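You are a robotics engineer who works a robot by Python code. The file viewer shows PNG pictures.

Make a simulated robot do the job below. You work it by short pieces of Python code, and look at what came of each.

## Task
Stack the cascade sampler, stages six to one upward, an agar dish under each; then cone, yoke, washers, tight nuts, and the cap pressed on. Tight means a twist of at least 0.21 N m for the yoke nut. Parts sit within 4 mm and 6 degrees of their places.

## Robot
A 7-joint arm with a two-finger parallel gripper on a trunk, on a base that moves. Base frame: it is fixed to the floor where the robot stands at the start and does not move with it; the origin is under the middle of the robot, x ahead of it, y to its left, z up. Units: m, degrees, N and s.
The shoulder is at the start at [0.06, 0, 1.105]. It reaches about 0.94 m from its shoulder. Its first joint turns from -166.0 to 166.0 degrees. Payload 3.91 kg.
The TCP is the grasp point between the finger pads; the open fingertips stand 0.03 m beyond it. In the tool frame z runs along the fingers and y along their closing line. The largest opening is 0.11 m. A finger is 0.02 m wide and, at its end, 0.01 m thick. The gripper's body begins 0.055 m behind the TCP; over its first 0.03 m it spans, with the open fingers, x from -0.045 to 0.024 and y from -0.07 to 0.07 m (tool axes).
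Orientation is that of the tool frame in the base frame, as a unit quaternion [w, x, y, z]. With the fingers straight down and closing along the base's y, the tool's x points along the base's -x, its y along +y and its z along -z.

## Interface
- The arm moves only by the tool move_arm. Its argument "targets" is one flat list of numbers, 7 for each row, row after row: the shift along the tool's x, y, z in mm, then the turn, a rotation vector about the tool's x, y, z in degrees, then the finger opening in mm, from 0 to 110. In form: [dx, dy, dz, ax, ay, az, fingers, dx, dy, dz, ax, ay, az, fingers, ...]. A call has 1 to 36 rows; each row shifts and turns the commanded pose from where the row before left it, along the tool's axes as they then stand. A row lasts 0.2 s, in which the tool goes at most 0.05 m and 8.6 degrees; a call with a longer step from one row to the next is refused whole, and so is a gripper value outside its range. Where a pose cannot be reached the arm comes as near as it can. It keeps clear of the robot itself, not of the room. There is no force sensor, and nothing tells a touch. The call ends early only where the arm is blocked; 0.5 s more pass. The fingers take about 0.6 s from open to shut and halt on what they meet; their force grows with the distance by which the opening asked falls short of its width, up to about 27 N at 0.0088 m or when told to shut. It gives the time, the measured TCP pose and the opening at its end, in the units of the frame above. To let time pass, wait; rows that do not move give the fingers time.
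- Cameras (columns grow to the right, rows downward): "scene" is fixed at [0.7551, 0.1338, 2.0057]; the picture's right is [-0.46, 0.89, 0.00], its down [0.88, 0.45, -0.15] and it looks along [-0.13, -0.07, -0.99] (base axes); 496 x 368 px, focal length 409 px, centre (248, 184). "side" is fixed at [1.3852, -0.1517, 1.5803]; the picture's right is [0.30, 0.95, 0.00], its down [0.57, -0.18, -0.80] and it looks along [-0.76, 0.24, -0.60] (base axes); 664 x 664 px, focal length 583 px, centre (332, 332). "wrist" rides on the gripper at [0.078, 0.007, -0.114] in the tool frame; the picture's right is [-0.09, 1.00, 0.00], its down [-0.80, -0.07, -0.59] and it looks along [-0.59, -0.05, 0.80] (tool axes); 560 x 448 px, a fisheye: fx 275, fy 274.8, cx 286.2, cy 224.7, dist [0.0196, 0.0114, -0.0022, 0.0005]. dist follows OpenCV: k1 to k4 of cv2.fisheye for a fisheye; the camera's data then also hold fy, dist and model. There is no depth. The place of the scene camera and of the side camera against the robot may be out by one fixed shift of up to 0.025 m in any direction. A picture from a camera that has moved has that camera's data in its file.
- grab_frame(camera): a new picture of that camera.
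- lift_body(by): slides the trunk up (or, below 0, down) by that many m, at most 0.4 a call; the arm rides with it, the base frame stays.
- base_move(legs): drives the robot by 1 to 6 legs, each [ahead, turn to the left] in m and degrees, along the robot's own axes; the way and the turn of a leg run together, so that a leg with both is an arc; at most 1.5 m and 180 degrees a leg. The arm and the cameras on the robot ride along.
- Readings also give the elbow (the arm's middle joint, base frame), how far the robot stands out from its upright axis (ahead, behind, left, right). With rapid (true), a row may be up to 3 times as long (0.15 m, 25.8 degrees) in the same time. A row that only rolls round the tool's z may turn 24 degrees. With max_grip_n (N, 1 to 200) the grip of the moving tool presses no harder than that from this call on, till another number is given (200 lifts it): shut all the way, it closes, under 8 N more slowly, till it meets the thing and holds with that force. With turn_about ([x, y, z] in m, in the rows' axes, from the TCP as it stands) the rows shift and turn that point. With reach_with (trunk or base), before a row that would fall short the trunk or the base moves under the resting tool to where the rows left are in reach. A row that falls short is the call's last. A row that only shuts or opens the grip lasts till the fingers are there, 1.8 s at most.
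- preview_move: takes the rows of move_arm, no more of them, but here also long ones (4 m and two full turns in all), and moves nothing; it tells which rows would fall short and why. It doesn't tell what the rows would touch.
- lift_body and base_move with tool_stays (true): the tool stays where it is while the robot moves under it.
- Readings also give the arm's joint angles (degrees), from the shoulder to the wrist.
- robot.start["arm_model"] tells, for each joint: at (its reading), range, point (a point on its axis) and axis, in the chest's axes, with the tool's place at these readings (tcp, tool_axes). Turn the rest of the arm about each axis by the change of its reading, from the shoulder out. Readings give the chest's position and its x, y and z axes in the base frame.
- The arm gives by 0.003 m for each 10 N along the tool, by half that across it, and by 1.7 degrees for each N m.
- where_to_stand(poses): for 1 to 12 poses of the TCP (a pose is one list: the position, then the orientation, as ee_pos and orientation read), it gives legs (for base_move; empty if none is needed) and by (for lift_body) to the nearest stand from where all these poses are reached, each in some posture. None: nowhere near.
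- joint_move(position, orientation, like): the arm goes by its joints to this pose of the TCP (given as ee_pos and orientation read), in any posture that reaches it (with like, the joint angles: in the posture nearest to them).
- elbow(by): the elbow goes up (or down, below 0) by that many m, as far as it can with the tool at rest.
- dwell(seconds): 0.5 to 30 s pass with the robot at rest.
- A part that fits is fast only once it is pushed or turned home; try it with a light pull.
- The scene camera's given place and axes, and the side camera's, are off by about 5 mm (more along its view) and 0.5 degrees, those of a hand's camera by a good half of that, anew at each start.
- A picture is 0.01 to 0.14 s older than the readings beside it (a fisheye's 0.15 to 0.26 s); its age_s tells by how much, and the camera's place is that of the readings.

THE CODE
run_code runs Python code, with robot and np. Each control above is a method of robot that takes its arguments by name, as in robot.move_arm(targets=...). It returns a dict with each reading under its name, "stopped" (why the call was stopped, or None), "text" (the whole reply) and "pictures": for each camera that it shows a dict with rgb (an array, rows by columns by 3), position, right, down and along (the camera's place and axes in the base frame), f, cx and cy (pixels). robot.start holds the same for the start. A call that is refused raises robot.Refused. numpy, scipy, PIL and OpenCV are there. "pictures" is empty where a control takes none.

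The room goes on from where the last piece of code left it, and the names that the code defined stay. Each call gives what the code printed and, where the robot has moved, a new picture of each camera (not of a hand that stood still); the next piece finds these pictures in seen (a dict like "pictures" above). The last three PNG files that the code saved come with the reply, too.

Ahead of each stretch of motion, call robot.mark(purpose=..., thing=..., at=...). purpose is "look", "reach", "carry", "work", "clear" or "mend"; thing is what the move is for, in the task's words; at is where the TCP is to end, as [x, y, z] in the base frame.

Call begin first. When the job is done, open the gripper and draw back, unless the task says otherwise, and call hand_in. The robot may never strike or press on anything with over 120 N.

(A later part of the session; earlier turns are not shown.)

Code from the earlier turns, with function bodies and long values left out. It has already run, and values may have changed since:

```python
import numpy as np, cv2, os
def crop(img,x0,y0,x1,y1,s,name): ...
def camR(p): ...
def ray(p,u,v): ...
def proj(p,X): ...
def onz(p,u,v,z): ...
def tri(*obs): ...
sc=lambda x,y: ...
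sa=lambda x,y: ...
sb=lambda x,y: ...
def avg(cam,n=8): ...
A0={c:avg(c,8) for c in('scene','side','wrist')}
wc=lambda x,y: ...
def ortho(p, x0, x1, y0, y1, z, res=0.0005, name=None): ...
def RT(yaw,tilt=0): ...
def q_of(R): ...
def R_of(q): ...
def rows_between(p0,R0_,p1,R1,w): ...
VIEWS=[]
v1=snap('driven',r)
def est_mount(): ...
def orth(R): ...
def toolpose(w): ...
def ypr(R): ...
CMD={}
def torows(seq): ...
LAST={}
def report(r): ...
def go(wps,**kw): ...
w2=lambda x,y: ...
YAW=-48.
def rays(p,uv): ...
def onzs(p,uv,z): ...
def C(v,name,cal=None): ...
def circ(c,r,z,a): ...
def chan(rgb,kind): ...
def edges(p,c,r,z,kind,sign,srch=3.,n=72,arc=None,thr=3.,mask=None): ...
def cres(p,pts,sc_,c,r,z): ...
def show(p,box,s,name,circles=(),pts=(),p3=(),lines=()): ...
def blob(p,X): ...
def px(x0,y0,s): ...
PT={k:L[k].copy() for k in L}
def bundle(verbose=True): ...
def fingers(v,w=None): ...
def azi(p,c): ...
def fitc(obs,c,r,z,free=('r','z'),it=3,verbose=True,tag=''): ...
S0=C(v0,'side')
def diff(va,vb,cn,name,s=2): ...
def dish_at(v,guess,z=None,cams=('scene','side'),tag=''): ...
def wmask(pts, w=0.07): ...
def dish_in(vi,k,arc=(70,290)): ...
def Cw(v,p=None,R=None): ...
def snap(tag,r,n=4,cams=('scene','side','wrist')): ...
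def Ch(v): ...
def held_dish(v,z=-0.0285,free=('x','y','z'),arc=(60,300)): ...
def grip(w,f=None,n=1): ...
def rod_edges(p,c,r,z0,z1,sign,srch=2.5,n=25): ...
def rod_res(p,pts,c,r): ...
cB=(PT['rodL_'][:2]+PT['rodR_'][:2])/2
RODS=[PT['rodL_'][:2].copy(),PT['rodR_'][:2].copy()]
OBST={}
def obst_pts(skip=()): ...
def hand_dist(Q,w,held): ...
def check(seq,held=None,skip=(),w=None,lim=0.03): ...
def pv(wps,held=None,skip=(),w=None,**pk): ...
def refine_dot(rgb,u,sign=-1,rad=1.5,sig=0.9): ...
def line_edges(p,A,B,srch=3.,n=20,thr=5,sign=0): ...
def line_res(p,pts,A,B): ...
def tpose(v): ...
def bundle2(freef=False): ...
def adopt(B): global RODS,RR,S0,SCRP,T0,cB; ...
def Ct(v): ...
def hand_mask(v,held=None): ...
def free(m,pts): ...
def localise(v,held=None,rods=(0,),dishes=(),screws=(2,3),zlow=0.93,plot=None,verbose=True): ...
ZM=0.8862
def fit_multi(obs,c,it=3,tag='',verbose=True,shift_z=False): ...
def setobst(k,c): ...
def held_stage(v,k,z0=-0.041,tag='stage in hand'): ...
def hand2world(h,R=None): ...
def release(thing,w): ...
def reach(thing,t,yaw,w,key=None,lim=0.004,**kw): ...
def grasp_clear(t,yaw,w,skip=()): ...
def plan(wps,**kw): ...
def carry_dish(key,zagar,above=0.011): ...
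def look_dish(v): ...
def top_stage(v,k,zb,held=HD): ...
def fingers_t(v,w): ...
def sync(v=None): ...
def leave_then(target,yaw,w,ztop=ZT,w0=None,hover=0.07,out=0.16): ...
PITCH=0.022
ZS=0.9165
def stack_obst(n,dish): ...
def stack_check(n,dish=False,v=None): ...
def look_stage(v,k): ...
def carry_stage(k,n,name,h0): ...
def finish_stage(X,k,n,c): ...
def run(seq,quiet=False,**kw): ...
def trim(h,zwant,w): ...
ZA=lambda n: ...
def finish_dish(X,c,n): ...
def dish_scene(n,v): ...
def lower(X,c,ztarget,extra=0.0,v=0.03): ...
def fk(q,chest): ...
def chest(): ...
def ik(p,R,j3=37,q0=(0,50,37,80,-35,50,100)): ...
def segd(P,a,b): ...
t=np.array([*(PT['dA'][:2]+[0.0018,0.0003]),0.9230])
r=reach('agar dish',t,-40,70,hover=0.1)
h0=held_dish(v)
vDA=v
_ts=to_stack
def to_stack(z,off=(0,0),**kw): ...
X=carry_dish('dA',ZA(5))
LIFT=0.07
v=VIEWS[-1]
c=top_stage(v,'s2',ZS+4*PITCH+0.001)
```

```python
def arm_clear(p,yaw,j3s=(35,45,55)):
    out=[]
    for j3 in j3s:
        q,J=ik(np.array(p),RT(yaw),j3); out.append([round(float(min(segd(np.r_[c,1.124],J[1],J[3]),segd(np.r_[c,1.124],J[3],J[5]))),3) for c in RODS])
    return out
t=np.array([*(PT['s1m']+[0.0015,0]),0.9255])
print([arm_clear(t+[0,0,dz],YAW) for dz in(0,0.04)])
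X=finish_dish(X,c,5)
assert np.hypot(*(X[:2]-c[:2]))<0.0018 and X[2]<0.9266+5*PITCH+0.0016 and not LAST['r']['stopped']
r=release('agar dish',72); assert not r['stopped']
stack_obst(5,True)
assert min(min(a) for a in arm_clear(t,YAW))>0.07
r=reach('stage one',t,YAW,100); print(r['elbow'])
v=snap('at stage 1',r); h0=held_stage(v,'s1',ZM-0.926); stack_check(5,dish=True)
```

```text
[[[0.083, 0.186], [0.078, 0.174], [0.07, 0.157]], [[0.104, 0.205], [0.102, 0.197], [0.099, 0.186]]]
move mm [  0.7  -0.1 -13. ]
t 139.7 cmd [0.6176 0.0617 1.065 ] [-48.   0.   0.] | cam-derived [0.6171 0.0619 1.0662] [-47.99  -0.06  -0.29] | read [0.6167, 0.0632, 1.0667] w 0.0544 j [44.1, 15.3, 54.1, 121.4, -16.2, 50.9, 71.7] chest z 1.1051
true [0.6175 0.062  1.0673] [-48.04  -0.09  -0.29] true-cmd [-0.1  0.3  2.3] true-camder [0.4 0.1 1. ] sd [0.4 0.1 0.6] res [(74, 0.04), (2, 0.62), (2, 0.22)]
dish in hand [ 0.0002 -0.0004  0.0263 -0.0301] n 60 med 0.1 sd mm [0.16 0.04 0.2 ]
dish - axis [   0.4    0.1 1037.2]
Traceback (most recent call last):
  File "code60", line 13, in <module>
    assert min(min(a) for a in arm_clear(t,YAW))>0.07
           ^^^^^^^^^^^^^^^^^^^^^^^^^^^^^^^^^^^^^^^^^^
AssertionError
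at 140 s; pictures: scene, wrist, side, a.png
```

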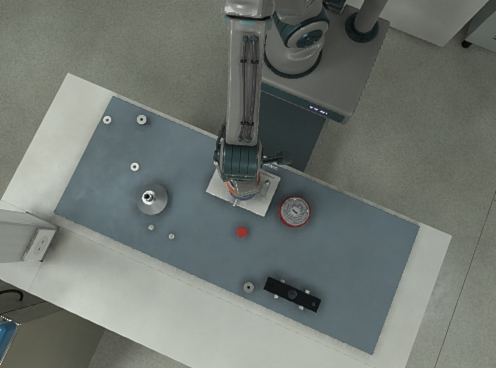

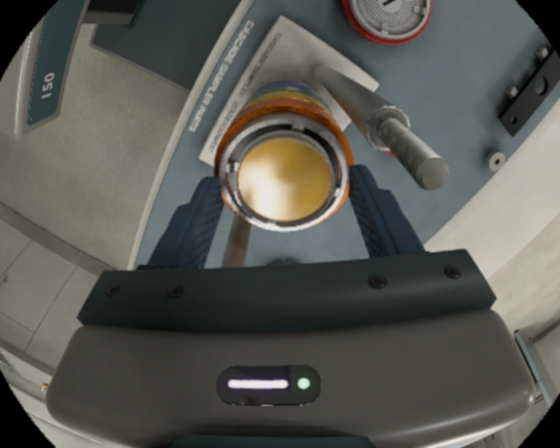

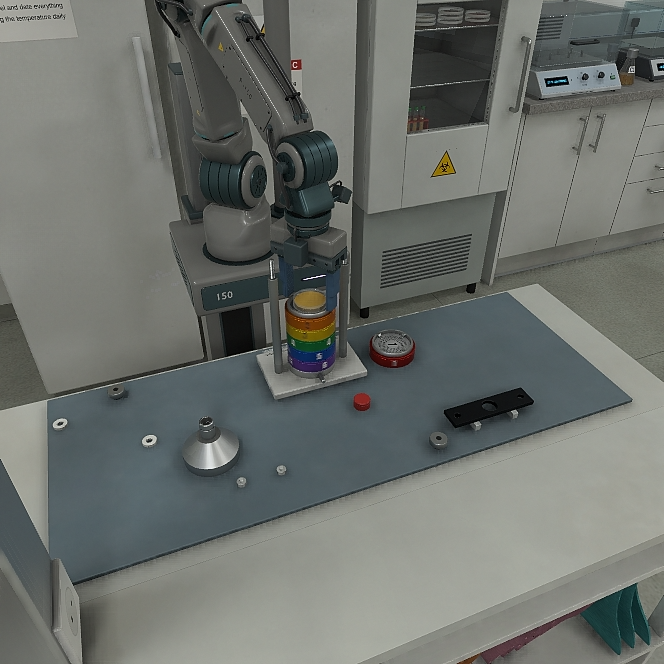

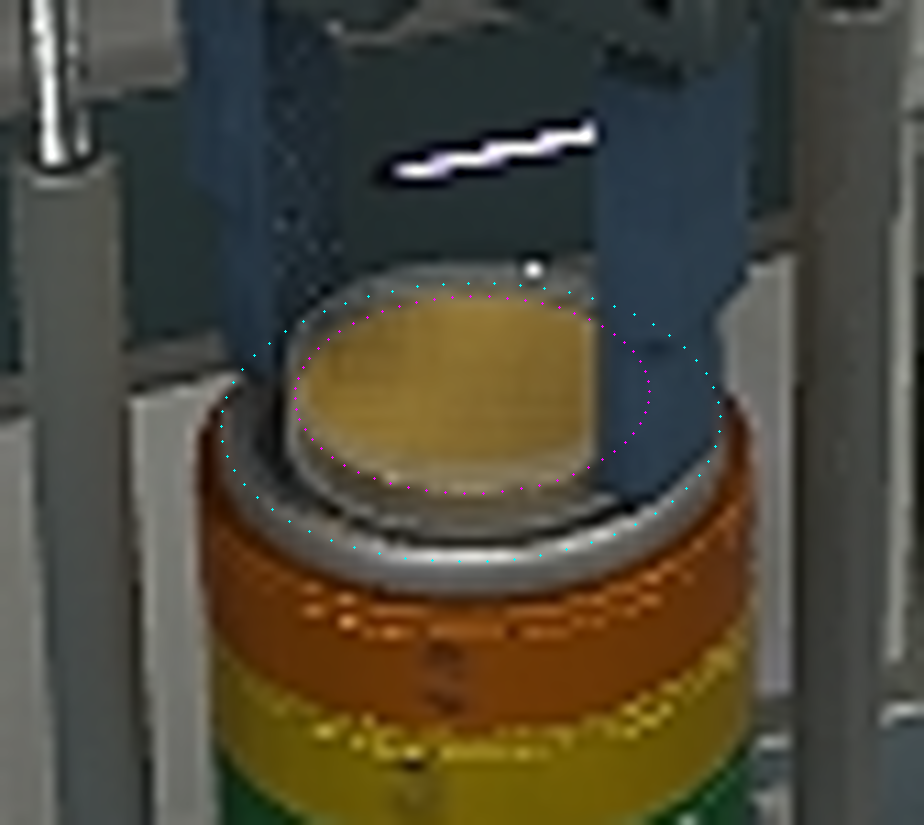

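```python
r=reach('stage one',t,YAW,100); print(r['elbow'])
J=fk(r['joint angles'],chest())[2]; print('rod top to forearm axis',segd(np.r_[RODS[0],1.124],J[3],J[5]))
v=snap('at stage 1',r); h0=held_stage(v,'s1',ZM-0.926); stack_check(5,dish=True)
```

```text
clearances mm: [(('stack', 'fing'), np.float64(6.6), [0.618, 0.062, 1.069]), (('s1', 'fing'), np.float64(6.9), [0.617, 0.216, 0.926]), (('rods', 'body'), np.float64(15.5), [0.618, 0.062, 1.069]), (('rods', 'fing'), np.float64(27.2), [0.618, 0.062, 1.091])]
16 every row is in reach
t 144.0 cmd [0.6171 0.2159 0.9255] [-48.   0.   0.] | cam-derived [0.618  0.2163 0.9254] [-48.    -0.11  -0.08] | read [0.6173, 0.217, 0.9273] w 0.1001 j [9.2, 37.8, 41.3, 118.7, -40.7, 38.5, 111.7] chest z 1.1049
[0.4869, 0.0112, 1.3872]
rod top to forearm axis 0.08178538377021517
stage in hand [ -0.5  -0.7 -40.5]
dish in seat: off mm [-1.4  0.9] agar z 1.0351 over shoulder 8.6
at 144 s; pictures: scene, wrist, side, a.png
```

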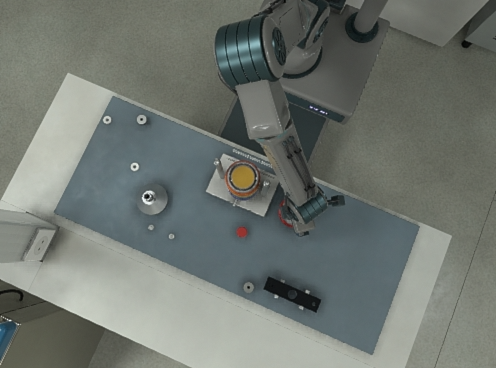

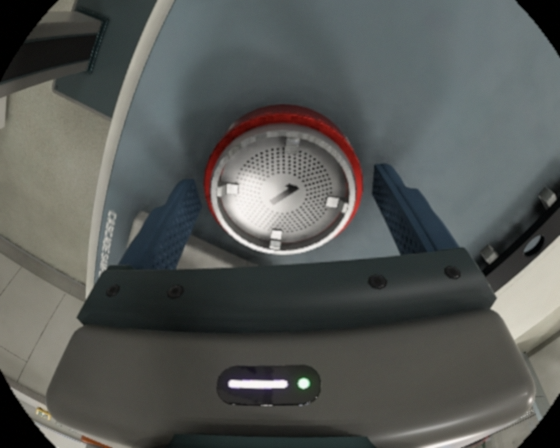

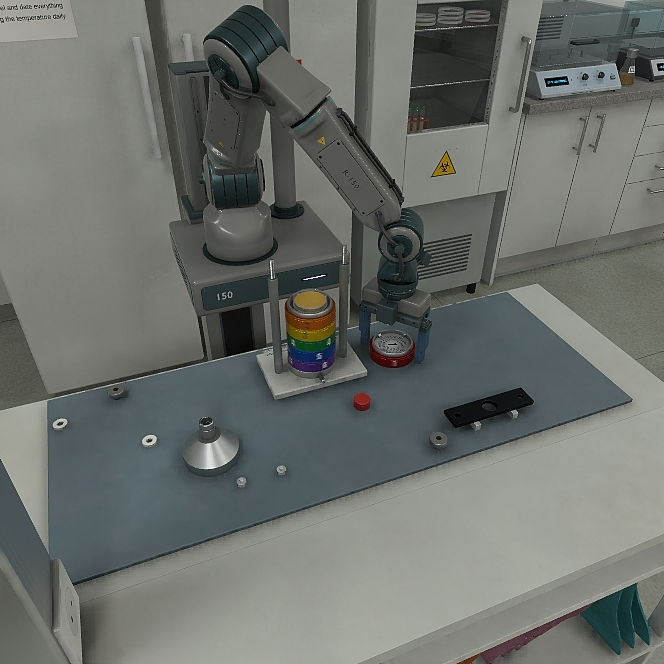

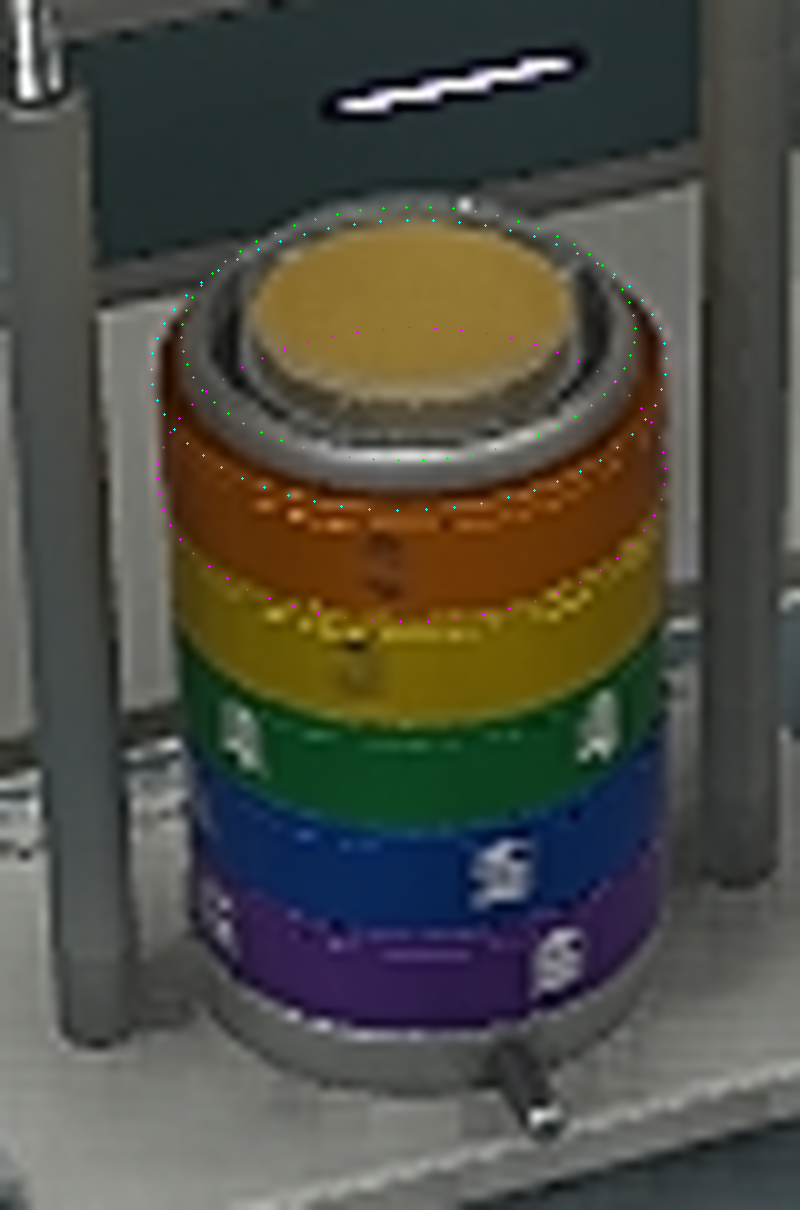

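```python
X=carry_stage('s1',5,'stage one',h0)
crop(vDA['wrist']['rgb'],10,0,220,190,6,'b.png')
crop(A0['side']['rgb'],175,408,250,483,15,'c.png')
```

```text
t 145.0 cmd [0.6171 0.2159 0.9255] [-48.   0.   0.] | cam-derived [0.618  0.2164 0.9257] [-48.    -0.1   -0.22] | read [0.6173, 0.2171, 0.9275] w 0.0828 j [9.2, 37.9, 41.3, 118.6, -40.5, 38.7, 111.6] chest z 1.1049
stage in hand [  0.1  -0.4 -40.2]
clearances mm: [(('stack', 'held'), np.float64(4.2), [0.617, 0.062, 1.079]), (('rods', 'held'), np.float64(8.8), [0.617, 0.067, 1.17]), (('stack', 'fing'), np.float64(16.8), [0.617, 0.062, 1.079]), (('rods', 'body'), np.float64(17.9), [0.617, 0.062, 1.079]), (('rods', 'fing'), np.float64(28.0), [0.617, 0.062, 1.079])]
t 148.7 cmd [0.6171 0.0617 1.0787] [-48.   0.   0.] | cam-derived [0.6172 0.0621 1.0796] [-47.94  -0.03  -0.26] | read [0.6177, 0.0629, 1.0789] w 0.0828 j [45.8, 14.1, 55.7, 120.3, -14.8, 52.8, 70.5] chest z 1.1052
true [0.6179 0.0627 1.0798] [-48.13  -0.05  -0.2 ] true-cmd [0.9 1.  1.1] true-camder [0.8 0.5 0.2] sd [0.7 0.1 0.5] res [(80, 0.05), (2, 0.79), (2, 0.52)]
stage in hand [  0.2  -0.4 -40.2]
stage - axis [   0.9    0.8 1039.6]
at 149 s; pictures: scene, wrist, side, a.png, b.png, c.png
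```

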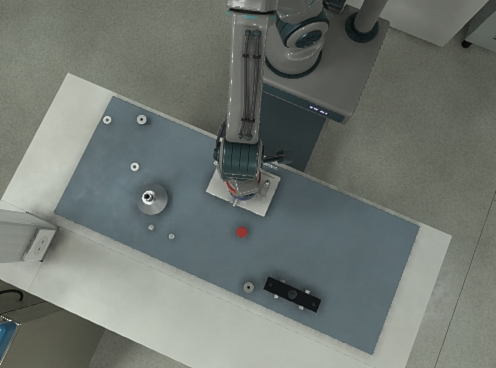

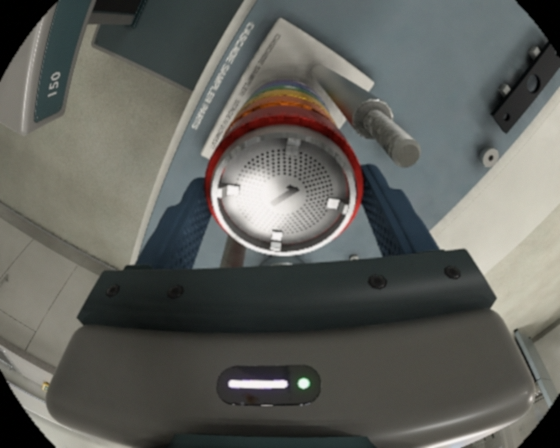

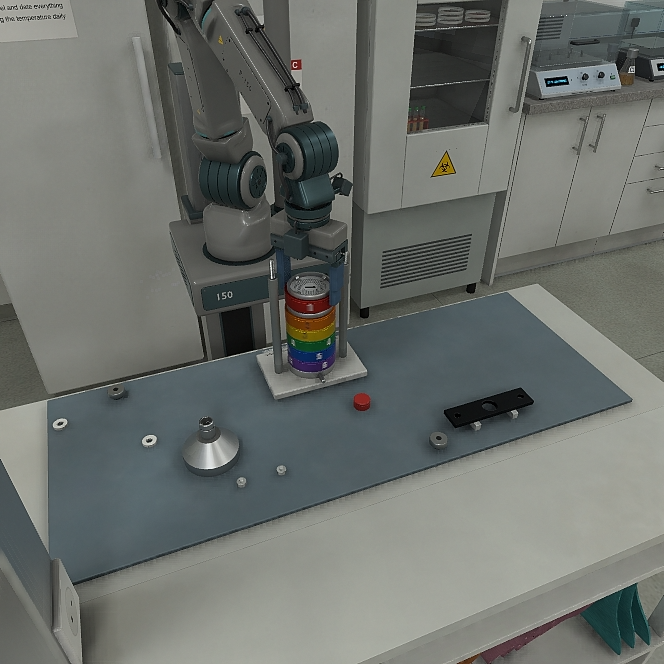

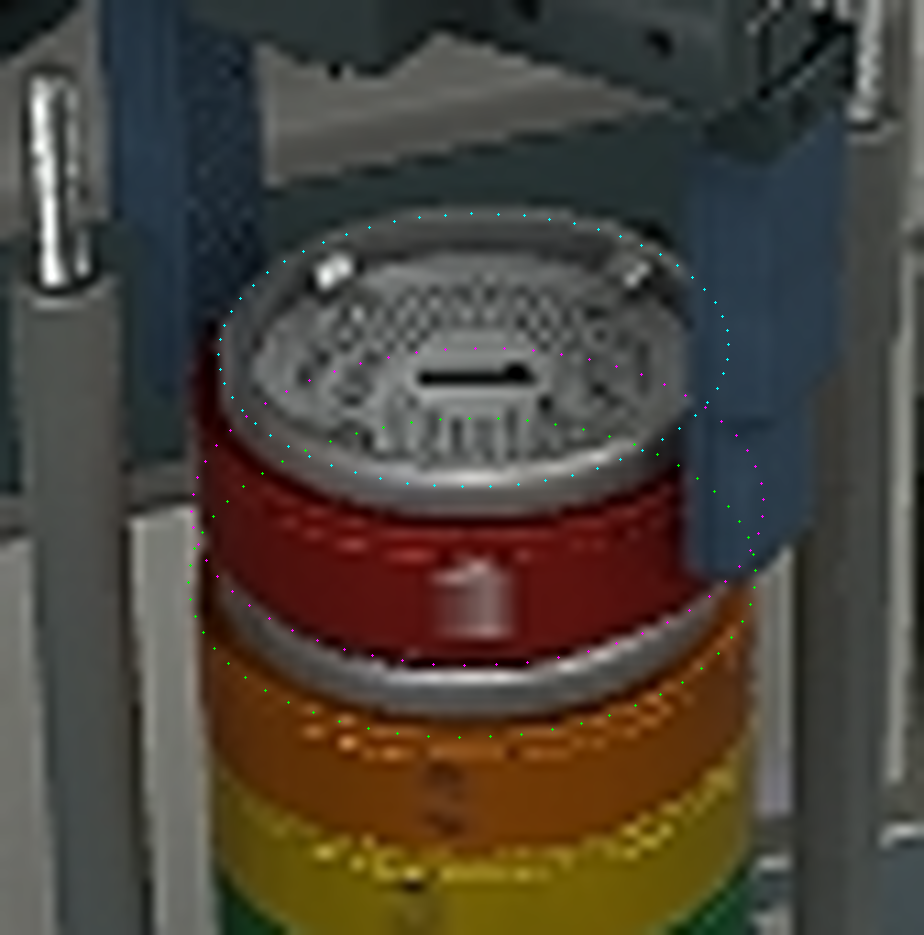

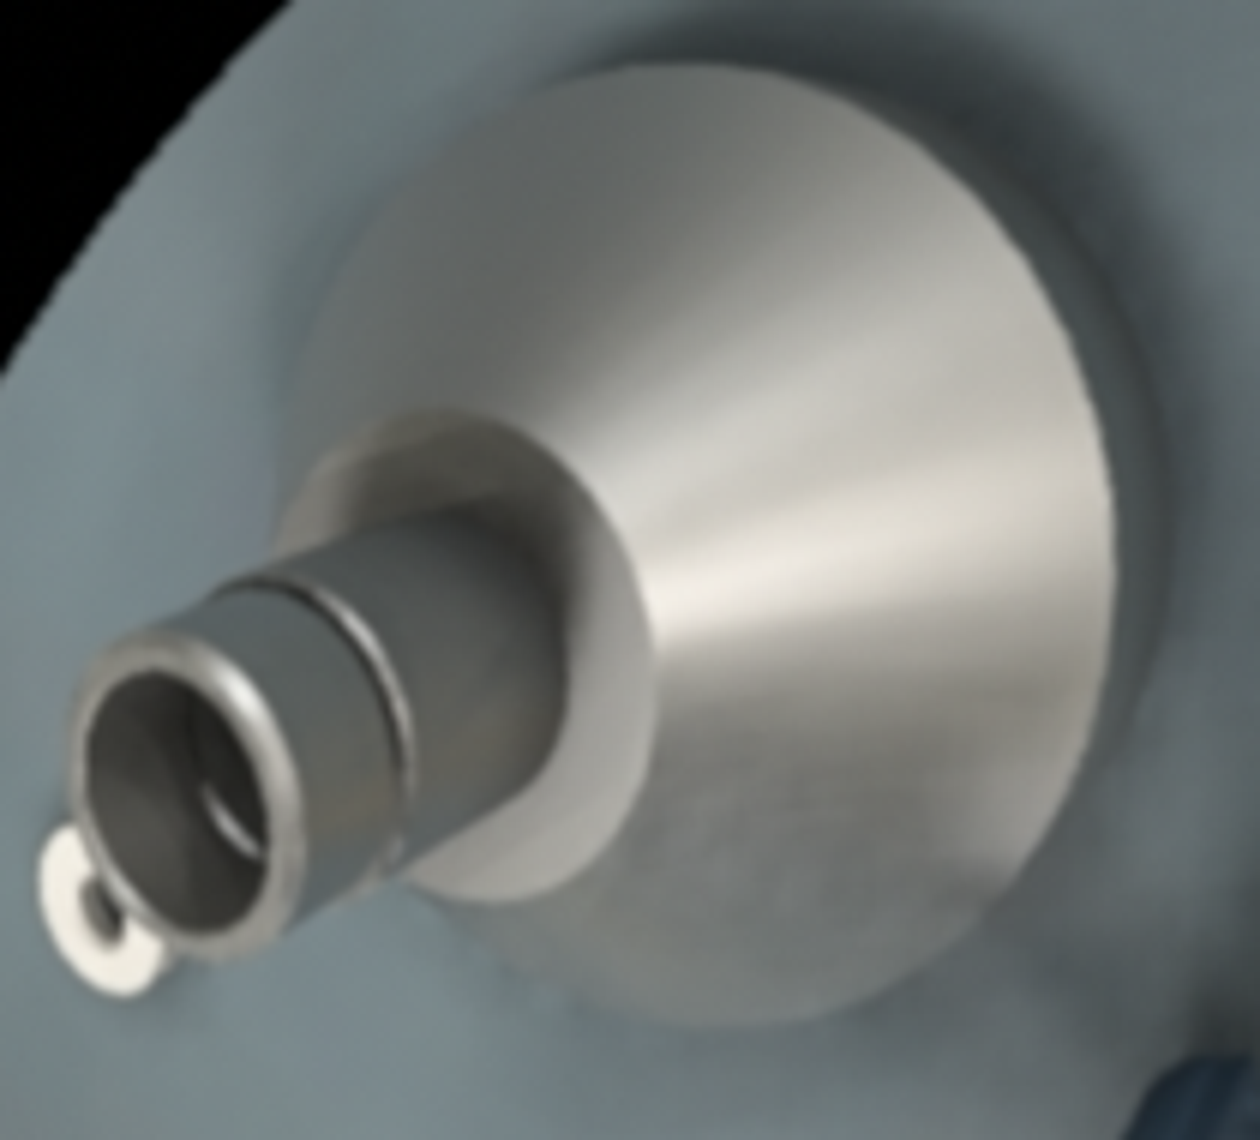

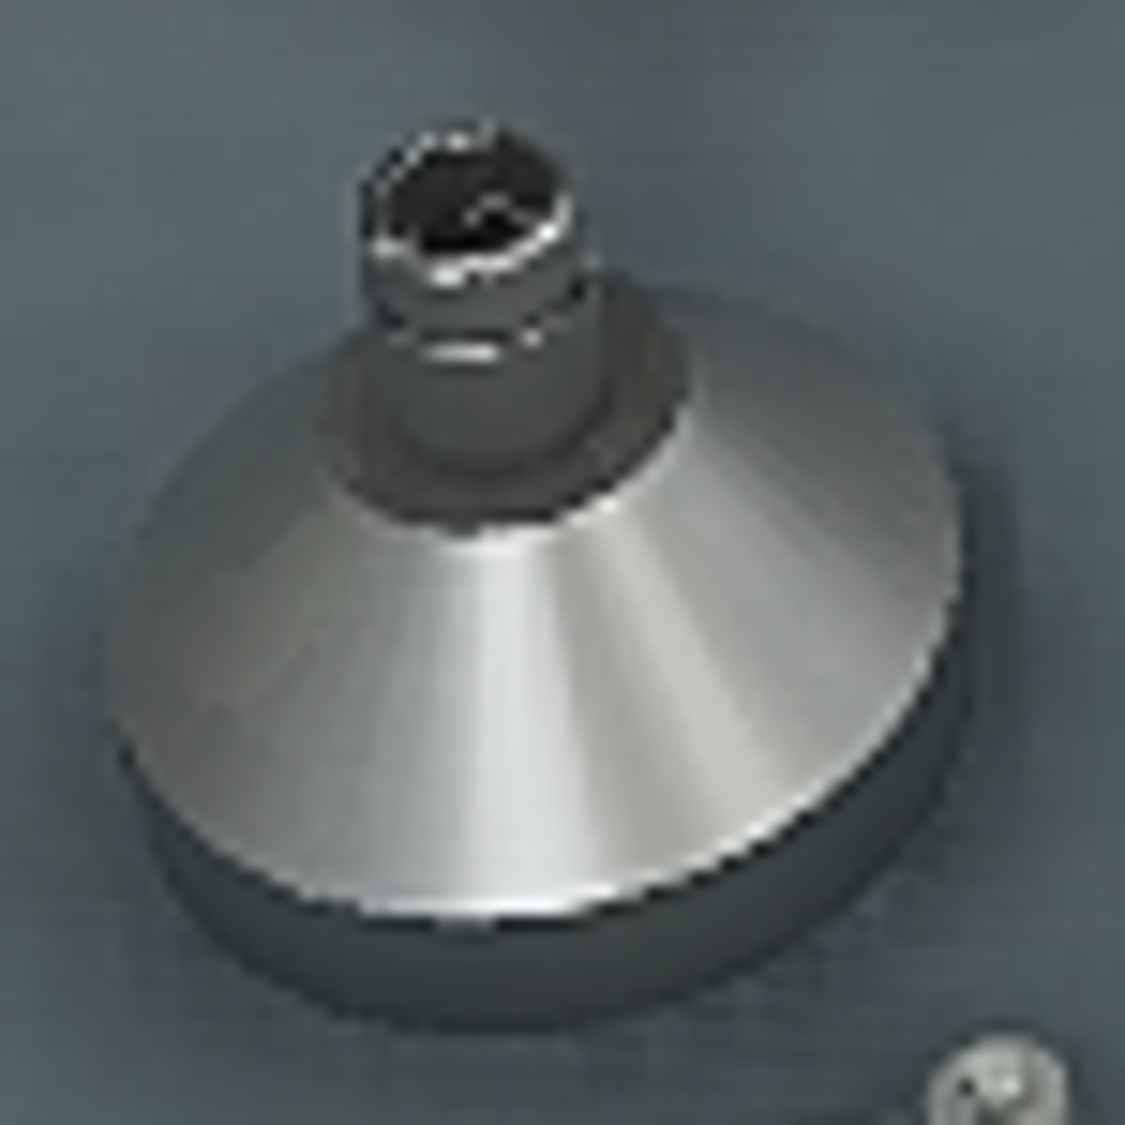

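```python
X=finish_stage(X,'s1',5,cB+[0.0,0.0002])
localise(vDA,None,rods=(),dishes=('dA',),screws=(2,3))
WA=Ct(vDA); cc=PT['cone'][:2]
a=fitc([(S0,'lum',-1,2,(-70,70)),(WA,'lum',-1,3,(-60,60)),(Ct(v1),'lum',-1,2,(-60,60))],cc,0.042,0.9005,free=('x','y','r','z'),tag='skirt top')[0]
b=fitc([(S0,'lum',1,2,(-50,70)),(WA,'lum',1,4,(-60,60))],a,0.0175,0.930,free=('r','z'),tag='shoulder')[0]
d=fitc([(WA,'lum',1,4,None),(Ct(v1),'lum',1,2,None)],a,0.0075,0.9585,free=('r','z'),tag='bore')[0]
cs=[(a,a[2],a[3]),(a,b[2],b[3]),(a,0.0105,b[3]),(a,0.0105,0.949),(a,0.0097,d[3]),(a,d[2],d[3]),(a,0.042,ZM)]
show(WA,(10,0,220,190),6,'b.png',circles=cs); show(S0,(175,408,250,483),15,'c.png',circles=cs);
```

```text
move mm [ -0.1  -0.1 -13.8]
t 149.9 cmd [0.6169 0.0616 1.0649] [-48.   0.   0.] | cam-derived [0.6168 0.0624 1.0668] [-47.97  -0.04  -0.15] | read [0.6166, 0.0635, 1.0675] w 0.0828 j [44.5, 15.4, 54.5, 121.5, -16.4, 50.7, 71.9] chest z 1.1053
true [0.6167 0.0621 1.0662] [-48.63  -0.14  -0.22] true-cmd [-0.3  0.5  1.3] true-camder [-0.2 -0.3 -0.6] sd [0.5 0.1 0.5] res [(80, 0.07), (2, 0.3), (2, 0.17)]
stage in hand [  0.2  -0.3 -40.1]
stage - axis [  -0.3    0.3 1026.1]
true [ 0.8611 -0.1202  0.9243] [-40.21   0.17  -0.16] true-cmd [-1.   0.7  1.3] true-camder [-1.7  0.6  0.2] sd [0.2 0.3 0.4] res [(50, 0.08), (2, 0.59), (2, 2.31)]
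skirt top [ 0.7618 -0.1365  0.0419  0.9035] n 95 med 0.2 sd mm [0.08 0.1  0.11 0.23]
shoulder [ 0.7618 -0.1365  0.0176  0.9308] n 57 med 0.2 sd mm [0.15 0.28]
bore [ 0.7618 -0.1365  0.0077  0.9584] n 142 med 0.69 sd mm [0.03 0.03]
at 150 s; pictures: scene, wrist, side, a.png, b.png, c.png
```

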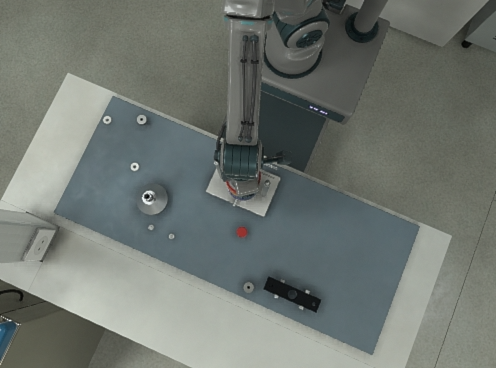

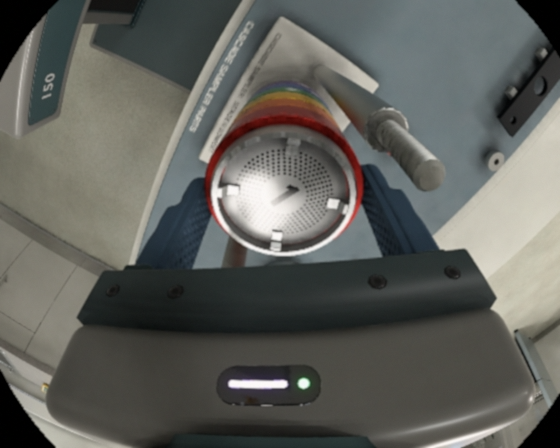

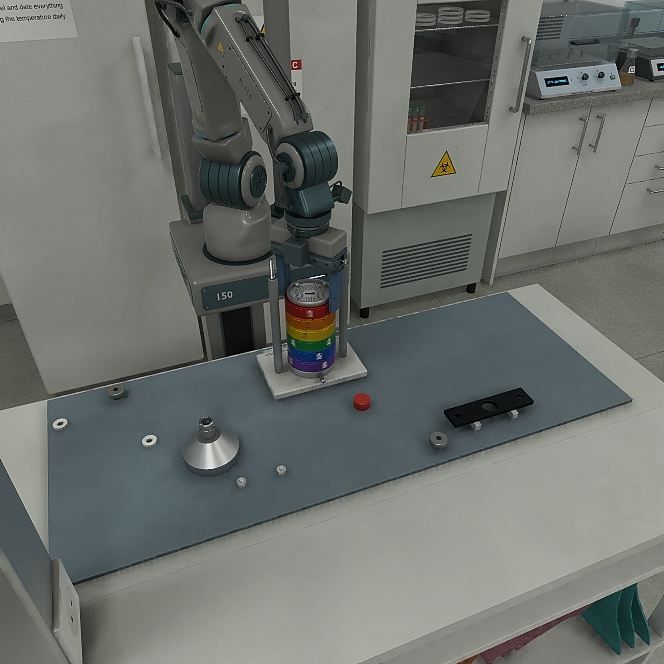

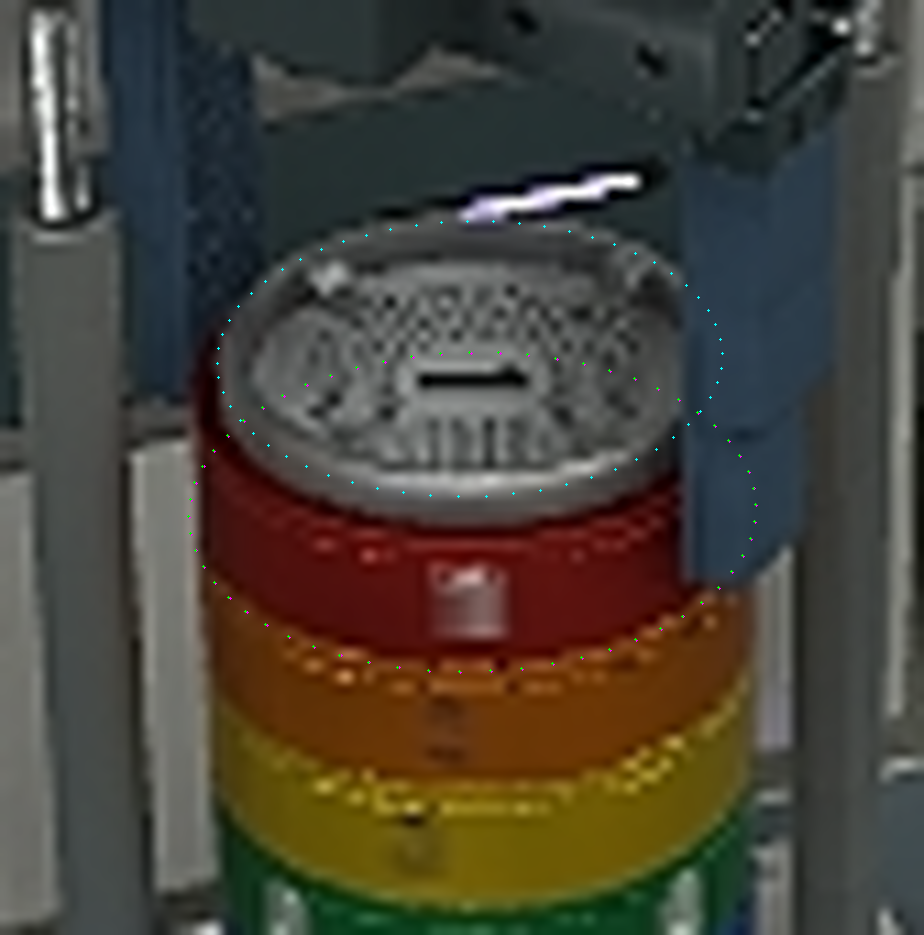

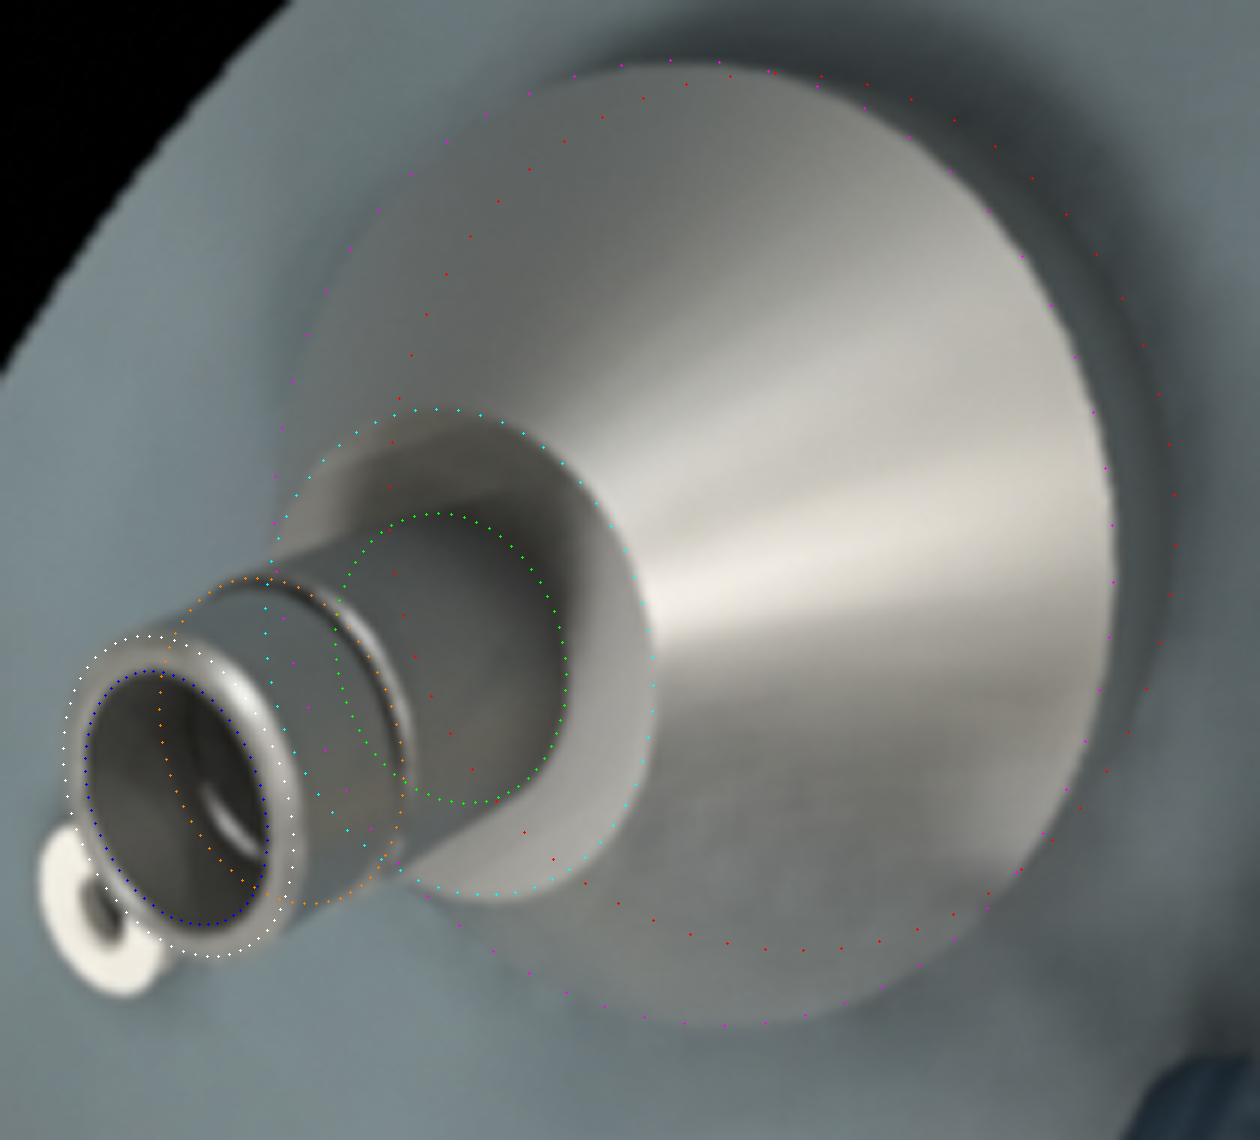

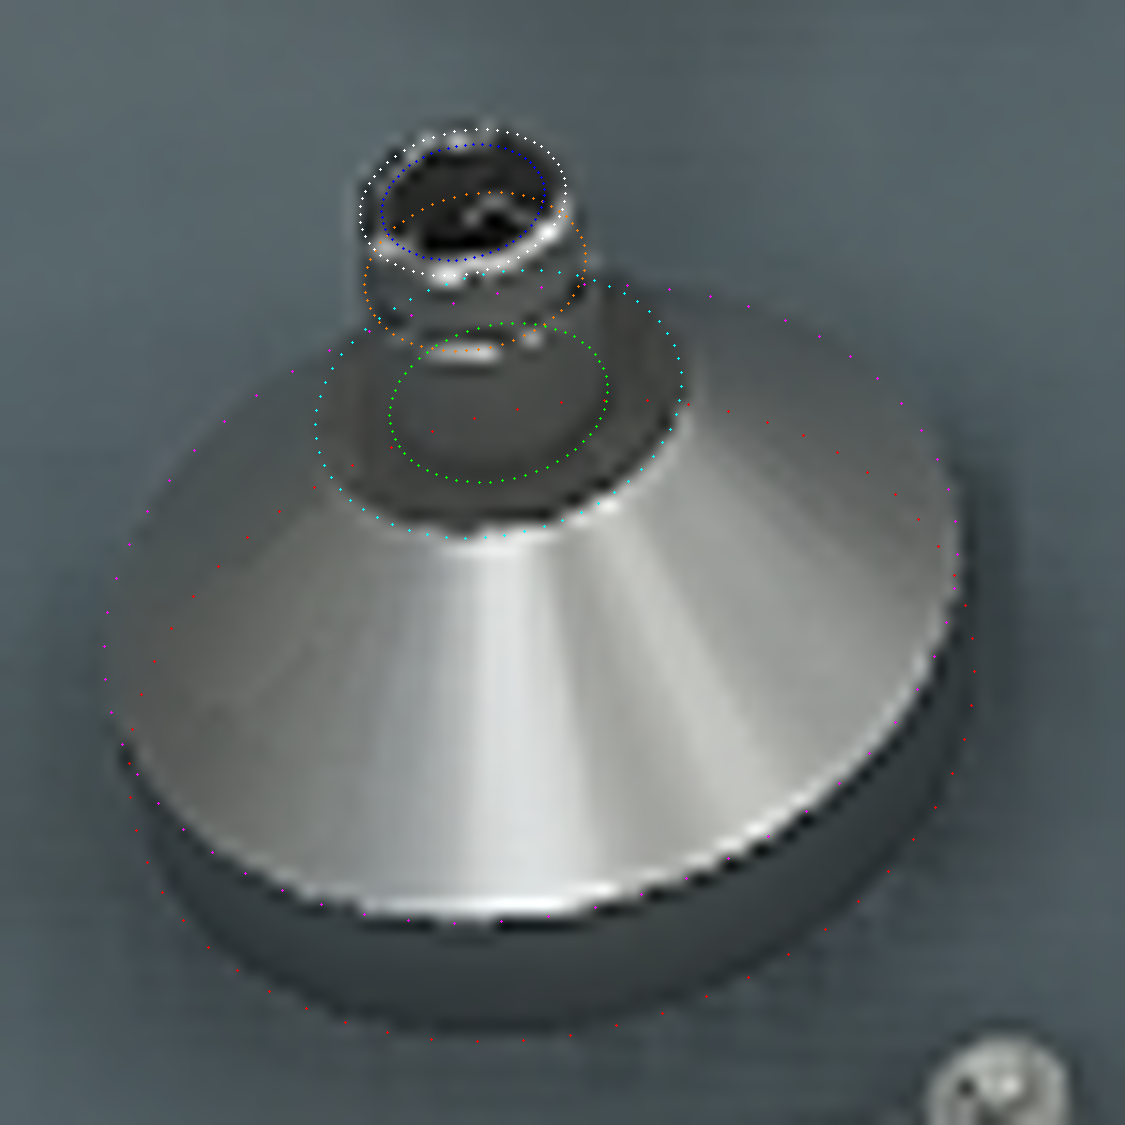

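```python
r=release('stage one',98); assert not r['stopped']
stack_obst(6,False)
cc=a[:2].copy()
OBST['cone']=[(*cc,0.042,ZM,0.9035),(*cc,0.034,ZM,0.913),(*cc,0.026,ZM,0.922),(*cc,0.0177,ZM,0.931),(*cc,0.0105,ZM,0.9585)]
def held_cone(v,z0=-0.079):
    H=Ch(v); m=hand_mask(v)
    x=fit_multi([(H,0.0419,z0+0.0173,'lum',-1,4,(-45,45)),(H,0.0077,z0+0.0722,'lum',1,5,(0,356))],(0,0),it=4,shift_z=True,verbose=True); x[2]+=z0
    print('cone in hand',(x*1000).round(1))
    show(H,(200,90,370,280),6,'b.png',circles=[(x,0.0419,x[2]+0.0173),(x,0.0176,x[2]+0.0446),(x,0.0077,x[2]+0.0722),(x,0.0097,x[2]+0.0722)])
    return x
t=np.array([*(cc+[0.001,0]),0.9645])
r=reach('cone',t,YAW,44); print(r['elbow'])
v=snap('at cone',r); h0=held_cone(v); stack_check(6)
```

```text
clearances mm: [(('cone', 'fing'), np.float64(5.0), [0.763, -0.137, 0.964]), (('stack', 'fing'), np.float64(6.2), [0.617, 0.062, 1.069]), (('rods', 'body'), np.float64(15.0), [0.617, 0.062, 1.069]), (('rods', 'fing'), np.float64(29.5), [0.617, 0.062, 1.094])]
15 every row is in reach
t 153.9 cmd [ 0.7628 -0.1365  0.9645] [-48.   0.   0.] | cam-derived [ 0.762  -0.1363  0.9634] [-47.95   0.22  -0.31] | read [0.7604, -0.1361, 0.9636] w 0.0438 j [46.7, 45.4, 40.1, 93.8, -34.6, 54.2, 58.2] chest z 1.1051
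[0.4622, -0.1667, 1.3514]
 [0.0003 0.0019 0.0003] res [(22, -0.19), (89, 0.29)]
cone in hand [  0.3   1.9 -78.7]
at 154 s; pictures: scene, wrist, side, b.png, a.png
```

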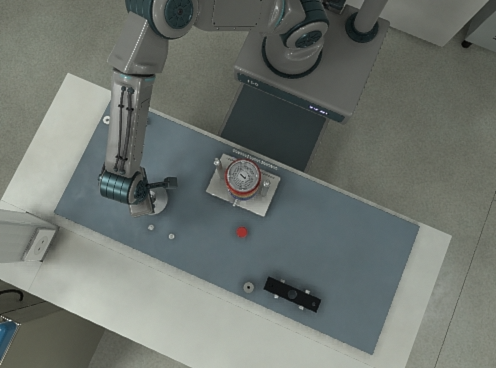

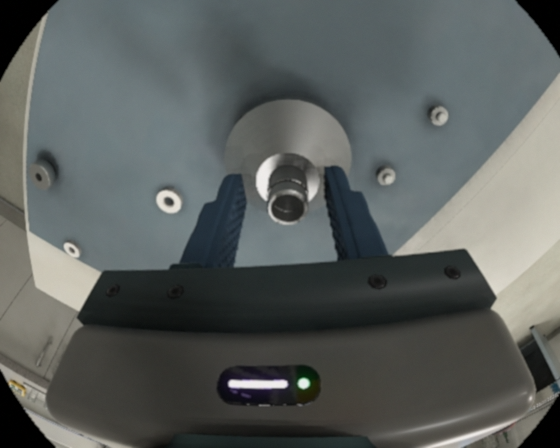

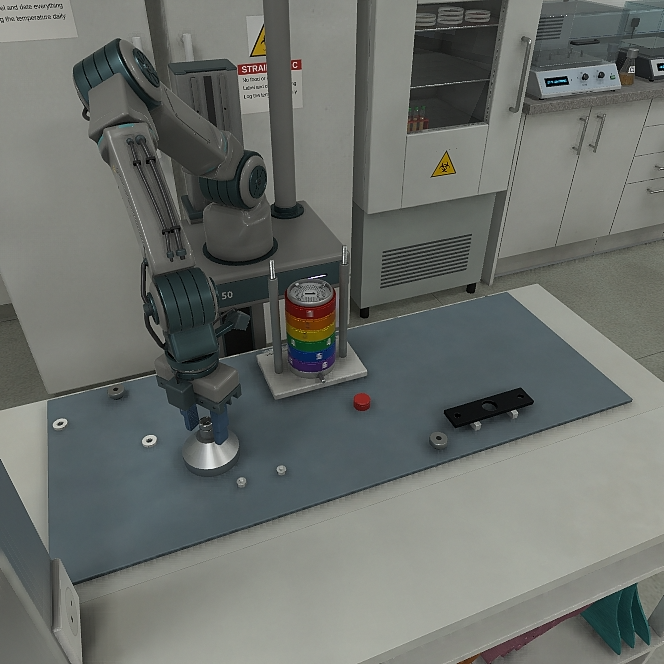

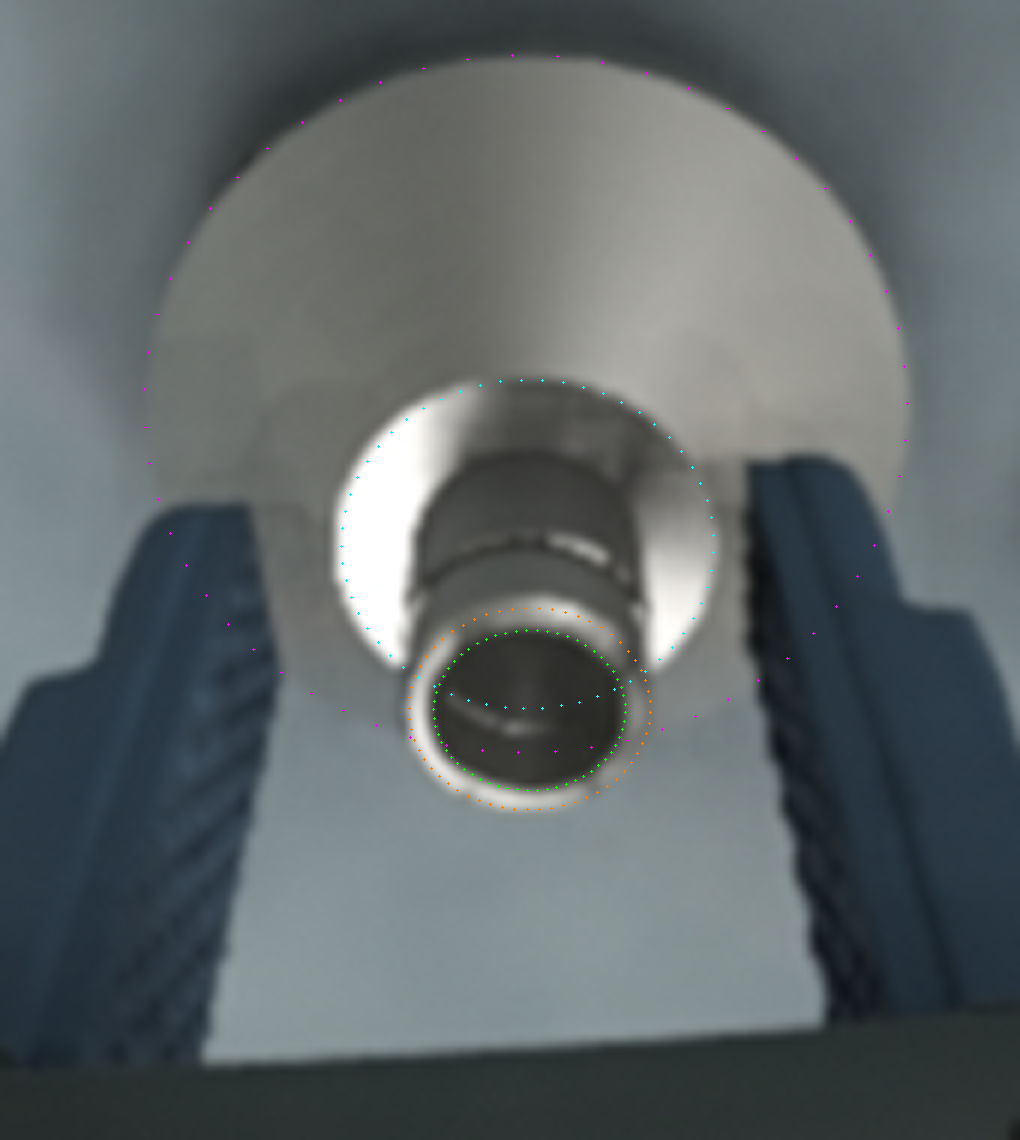

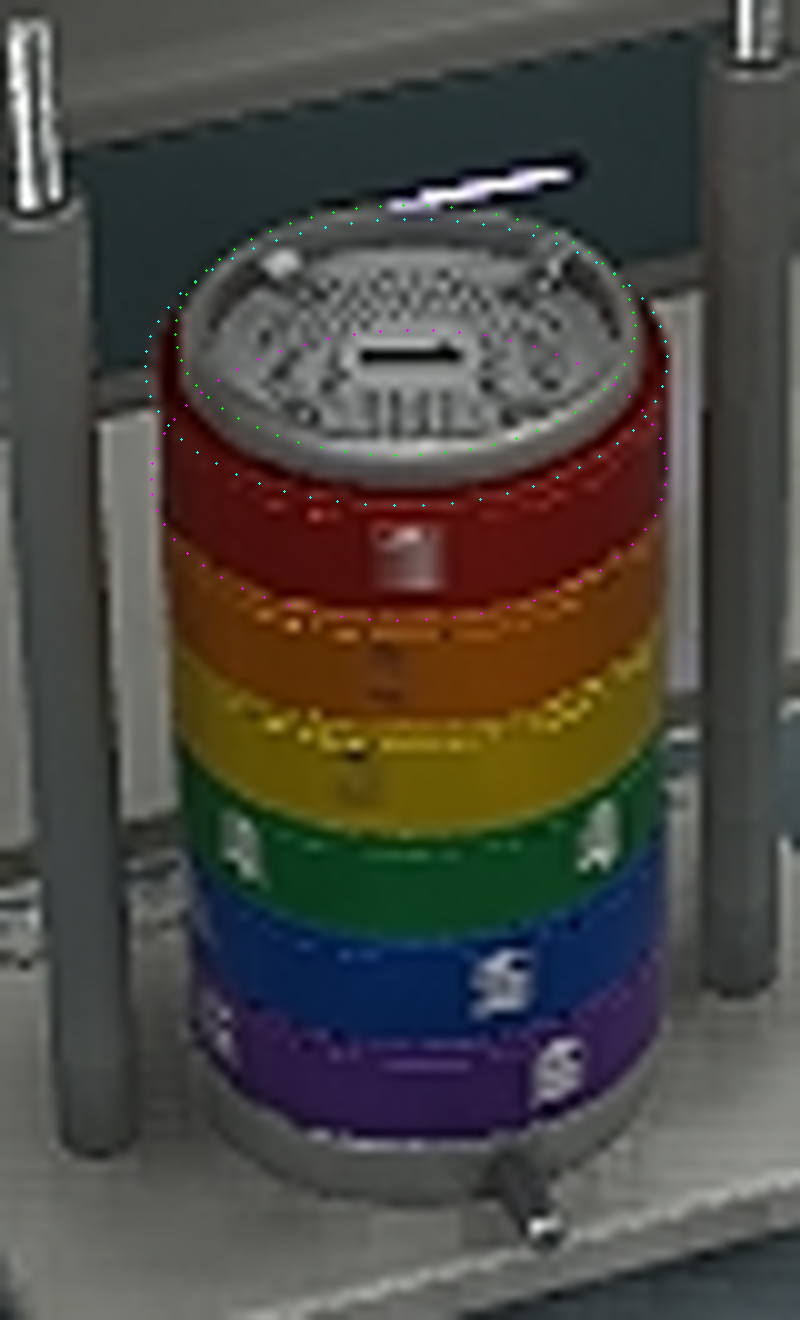

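```python
vCONE=v
run([(CMD['p']+hand2world([0,0.0018,0],CMD['R']),CMD['R'],32.)],quiet=True)
r=grip(0,20); v=snap('cone gripped',r,cams=('wrist',)); h=held_cone(v)
assert 0.017<r['width']<0.023
OBST.pop('cone'); HC=(0.042,0.034,0.08)
off=-hand2world(np.r_[h[:2],0])[:2]; z=ZS+6*PITCH-h[2]
seq=plan(to_stack(z+0.013,off,ztop=1.235)); check(seq,HC,w=21)
robot.mark(purpose='carry',thing='cone',at=[float(cB[0]),float(cB[1]),float(z)])
r=run(seq); v=snap('cone above stack',r)
def look_cone(v):
    localise(v,HC,zlow=0.95); h=held_cone(v); X=v['tp']+hand2world(h,v['tR']); print('cone - axis',((X-np.r_[cB,0])*1000).round(1))
    S=C(v,'side'); u=proj(S,X); show(S,(u[0]-45,u[1]-55,u[0]+45,u[1]+35),11,'a.png',circles=[(X,0.0419,X[2]),(X,0.0419,X[2]+0.0173),(cB,0.0422,ZS+6*PITCH)])
    return X
X=look_cone(v)
```

```text
t 155.9 cmd [ 0.7641 -0.1353  0.9645] [-48.   0.   0.] | cam-derived [ 0.7637 -0.1358  0.9649] [-47.88   0.14  -0.43] | read [0.7622, -0.1351, 0.9634] w 0.021 j [46.5, 45.5, 40.0, 93.6, -34.6, 54.2, 58.3] chest z 1.1051
 [ 0.0006 -0.0004  0.0012] res [(22, -0.11), (65, 0.18)]
cone in hand [  0.6  -0.4 -77.8]
clearances mm: [(('stack', 'held'), np.float64(4.8), [0.617, 0.062, 1.139]), (('rods', 'held'), np.float64(10.3), [0.617, 0.062, 1.148]), (('k1', 'held'), np.float64(21.9), [0.764, -0.135, 0.969])]
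t 159.3 cmd [0.6167 0.0619 1.1393] [-48.   0.   0.] | cam-derived [0.6151 0.0603 1.1409] [-47.87   0.12  -0.26] | read [0.615, 0.0604, 1.141] w 0.0208 j [50.0, 6.7, 57.1, 115.0, -6.4, 61.9, 62.0] chest z 1.1049
true [0.6148 0.0604 1.1408] [-47.95   0.14  -0.16] true-cmd [-1.9 -1.5  1.5] true-camder [-0.3  0.1 -0.1] sd [0.7 0.2 0.6] res [(79, 0.08), (2, 0.51), (2, 0.28)]
 [-0.0027  0.0001  0.0049] res [(19, 0.21), (89, -0.1)]
cone in hand [ -2.7   0.1 -74.1]
cone - axis [  -4.1    1.2 1066.7]
at 159 s; pictures: scene, wrist, side, b.png, a.png
```

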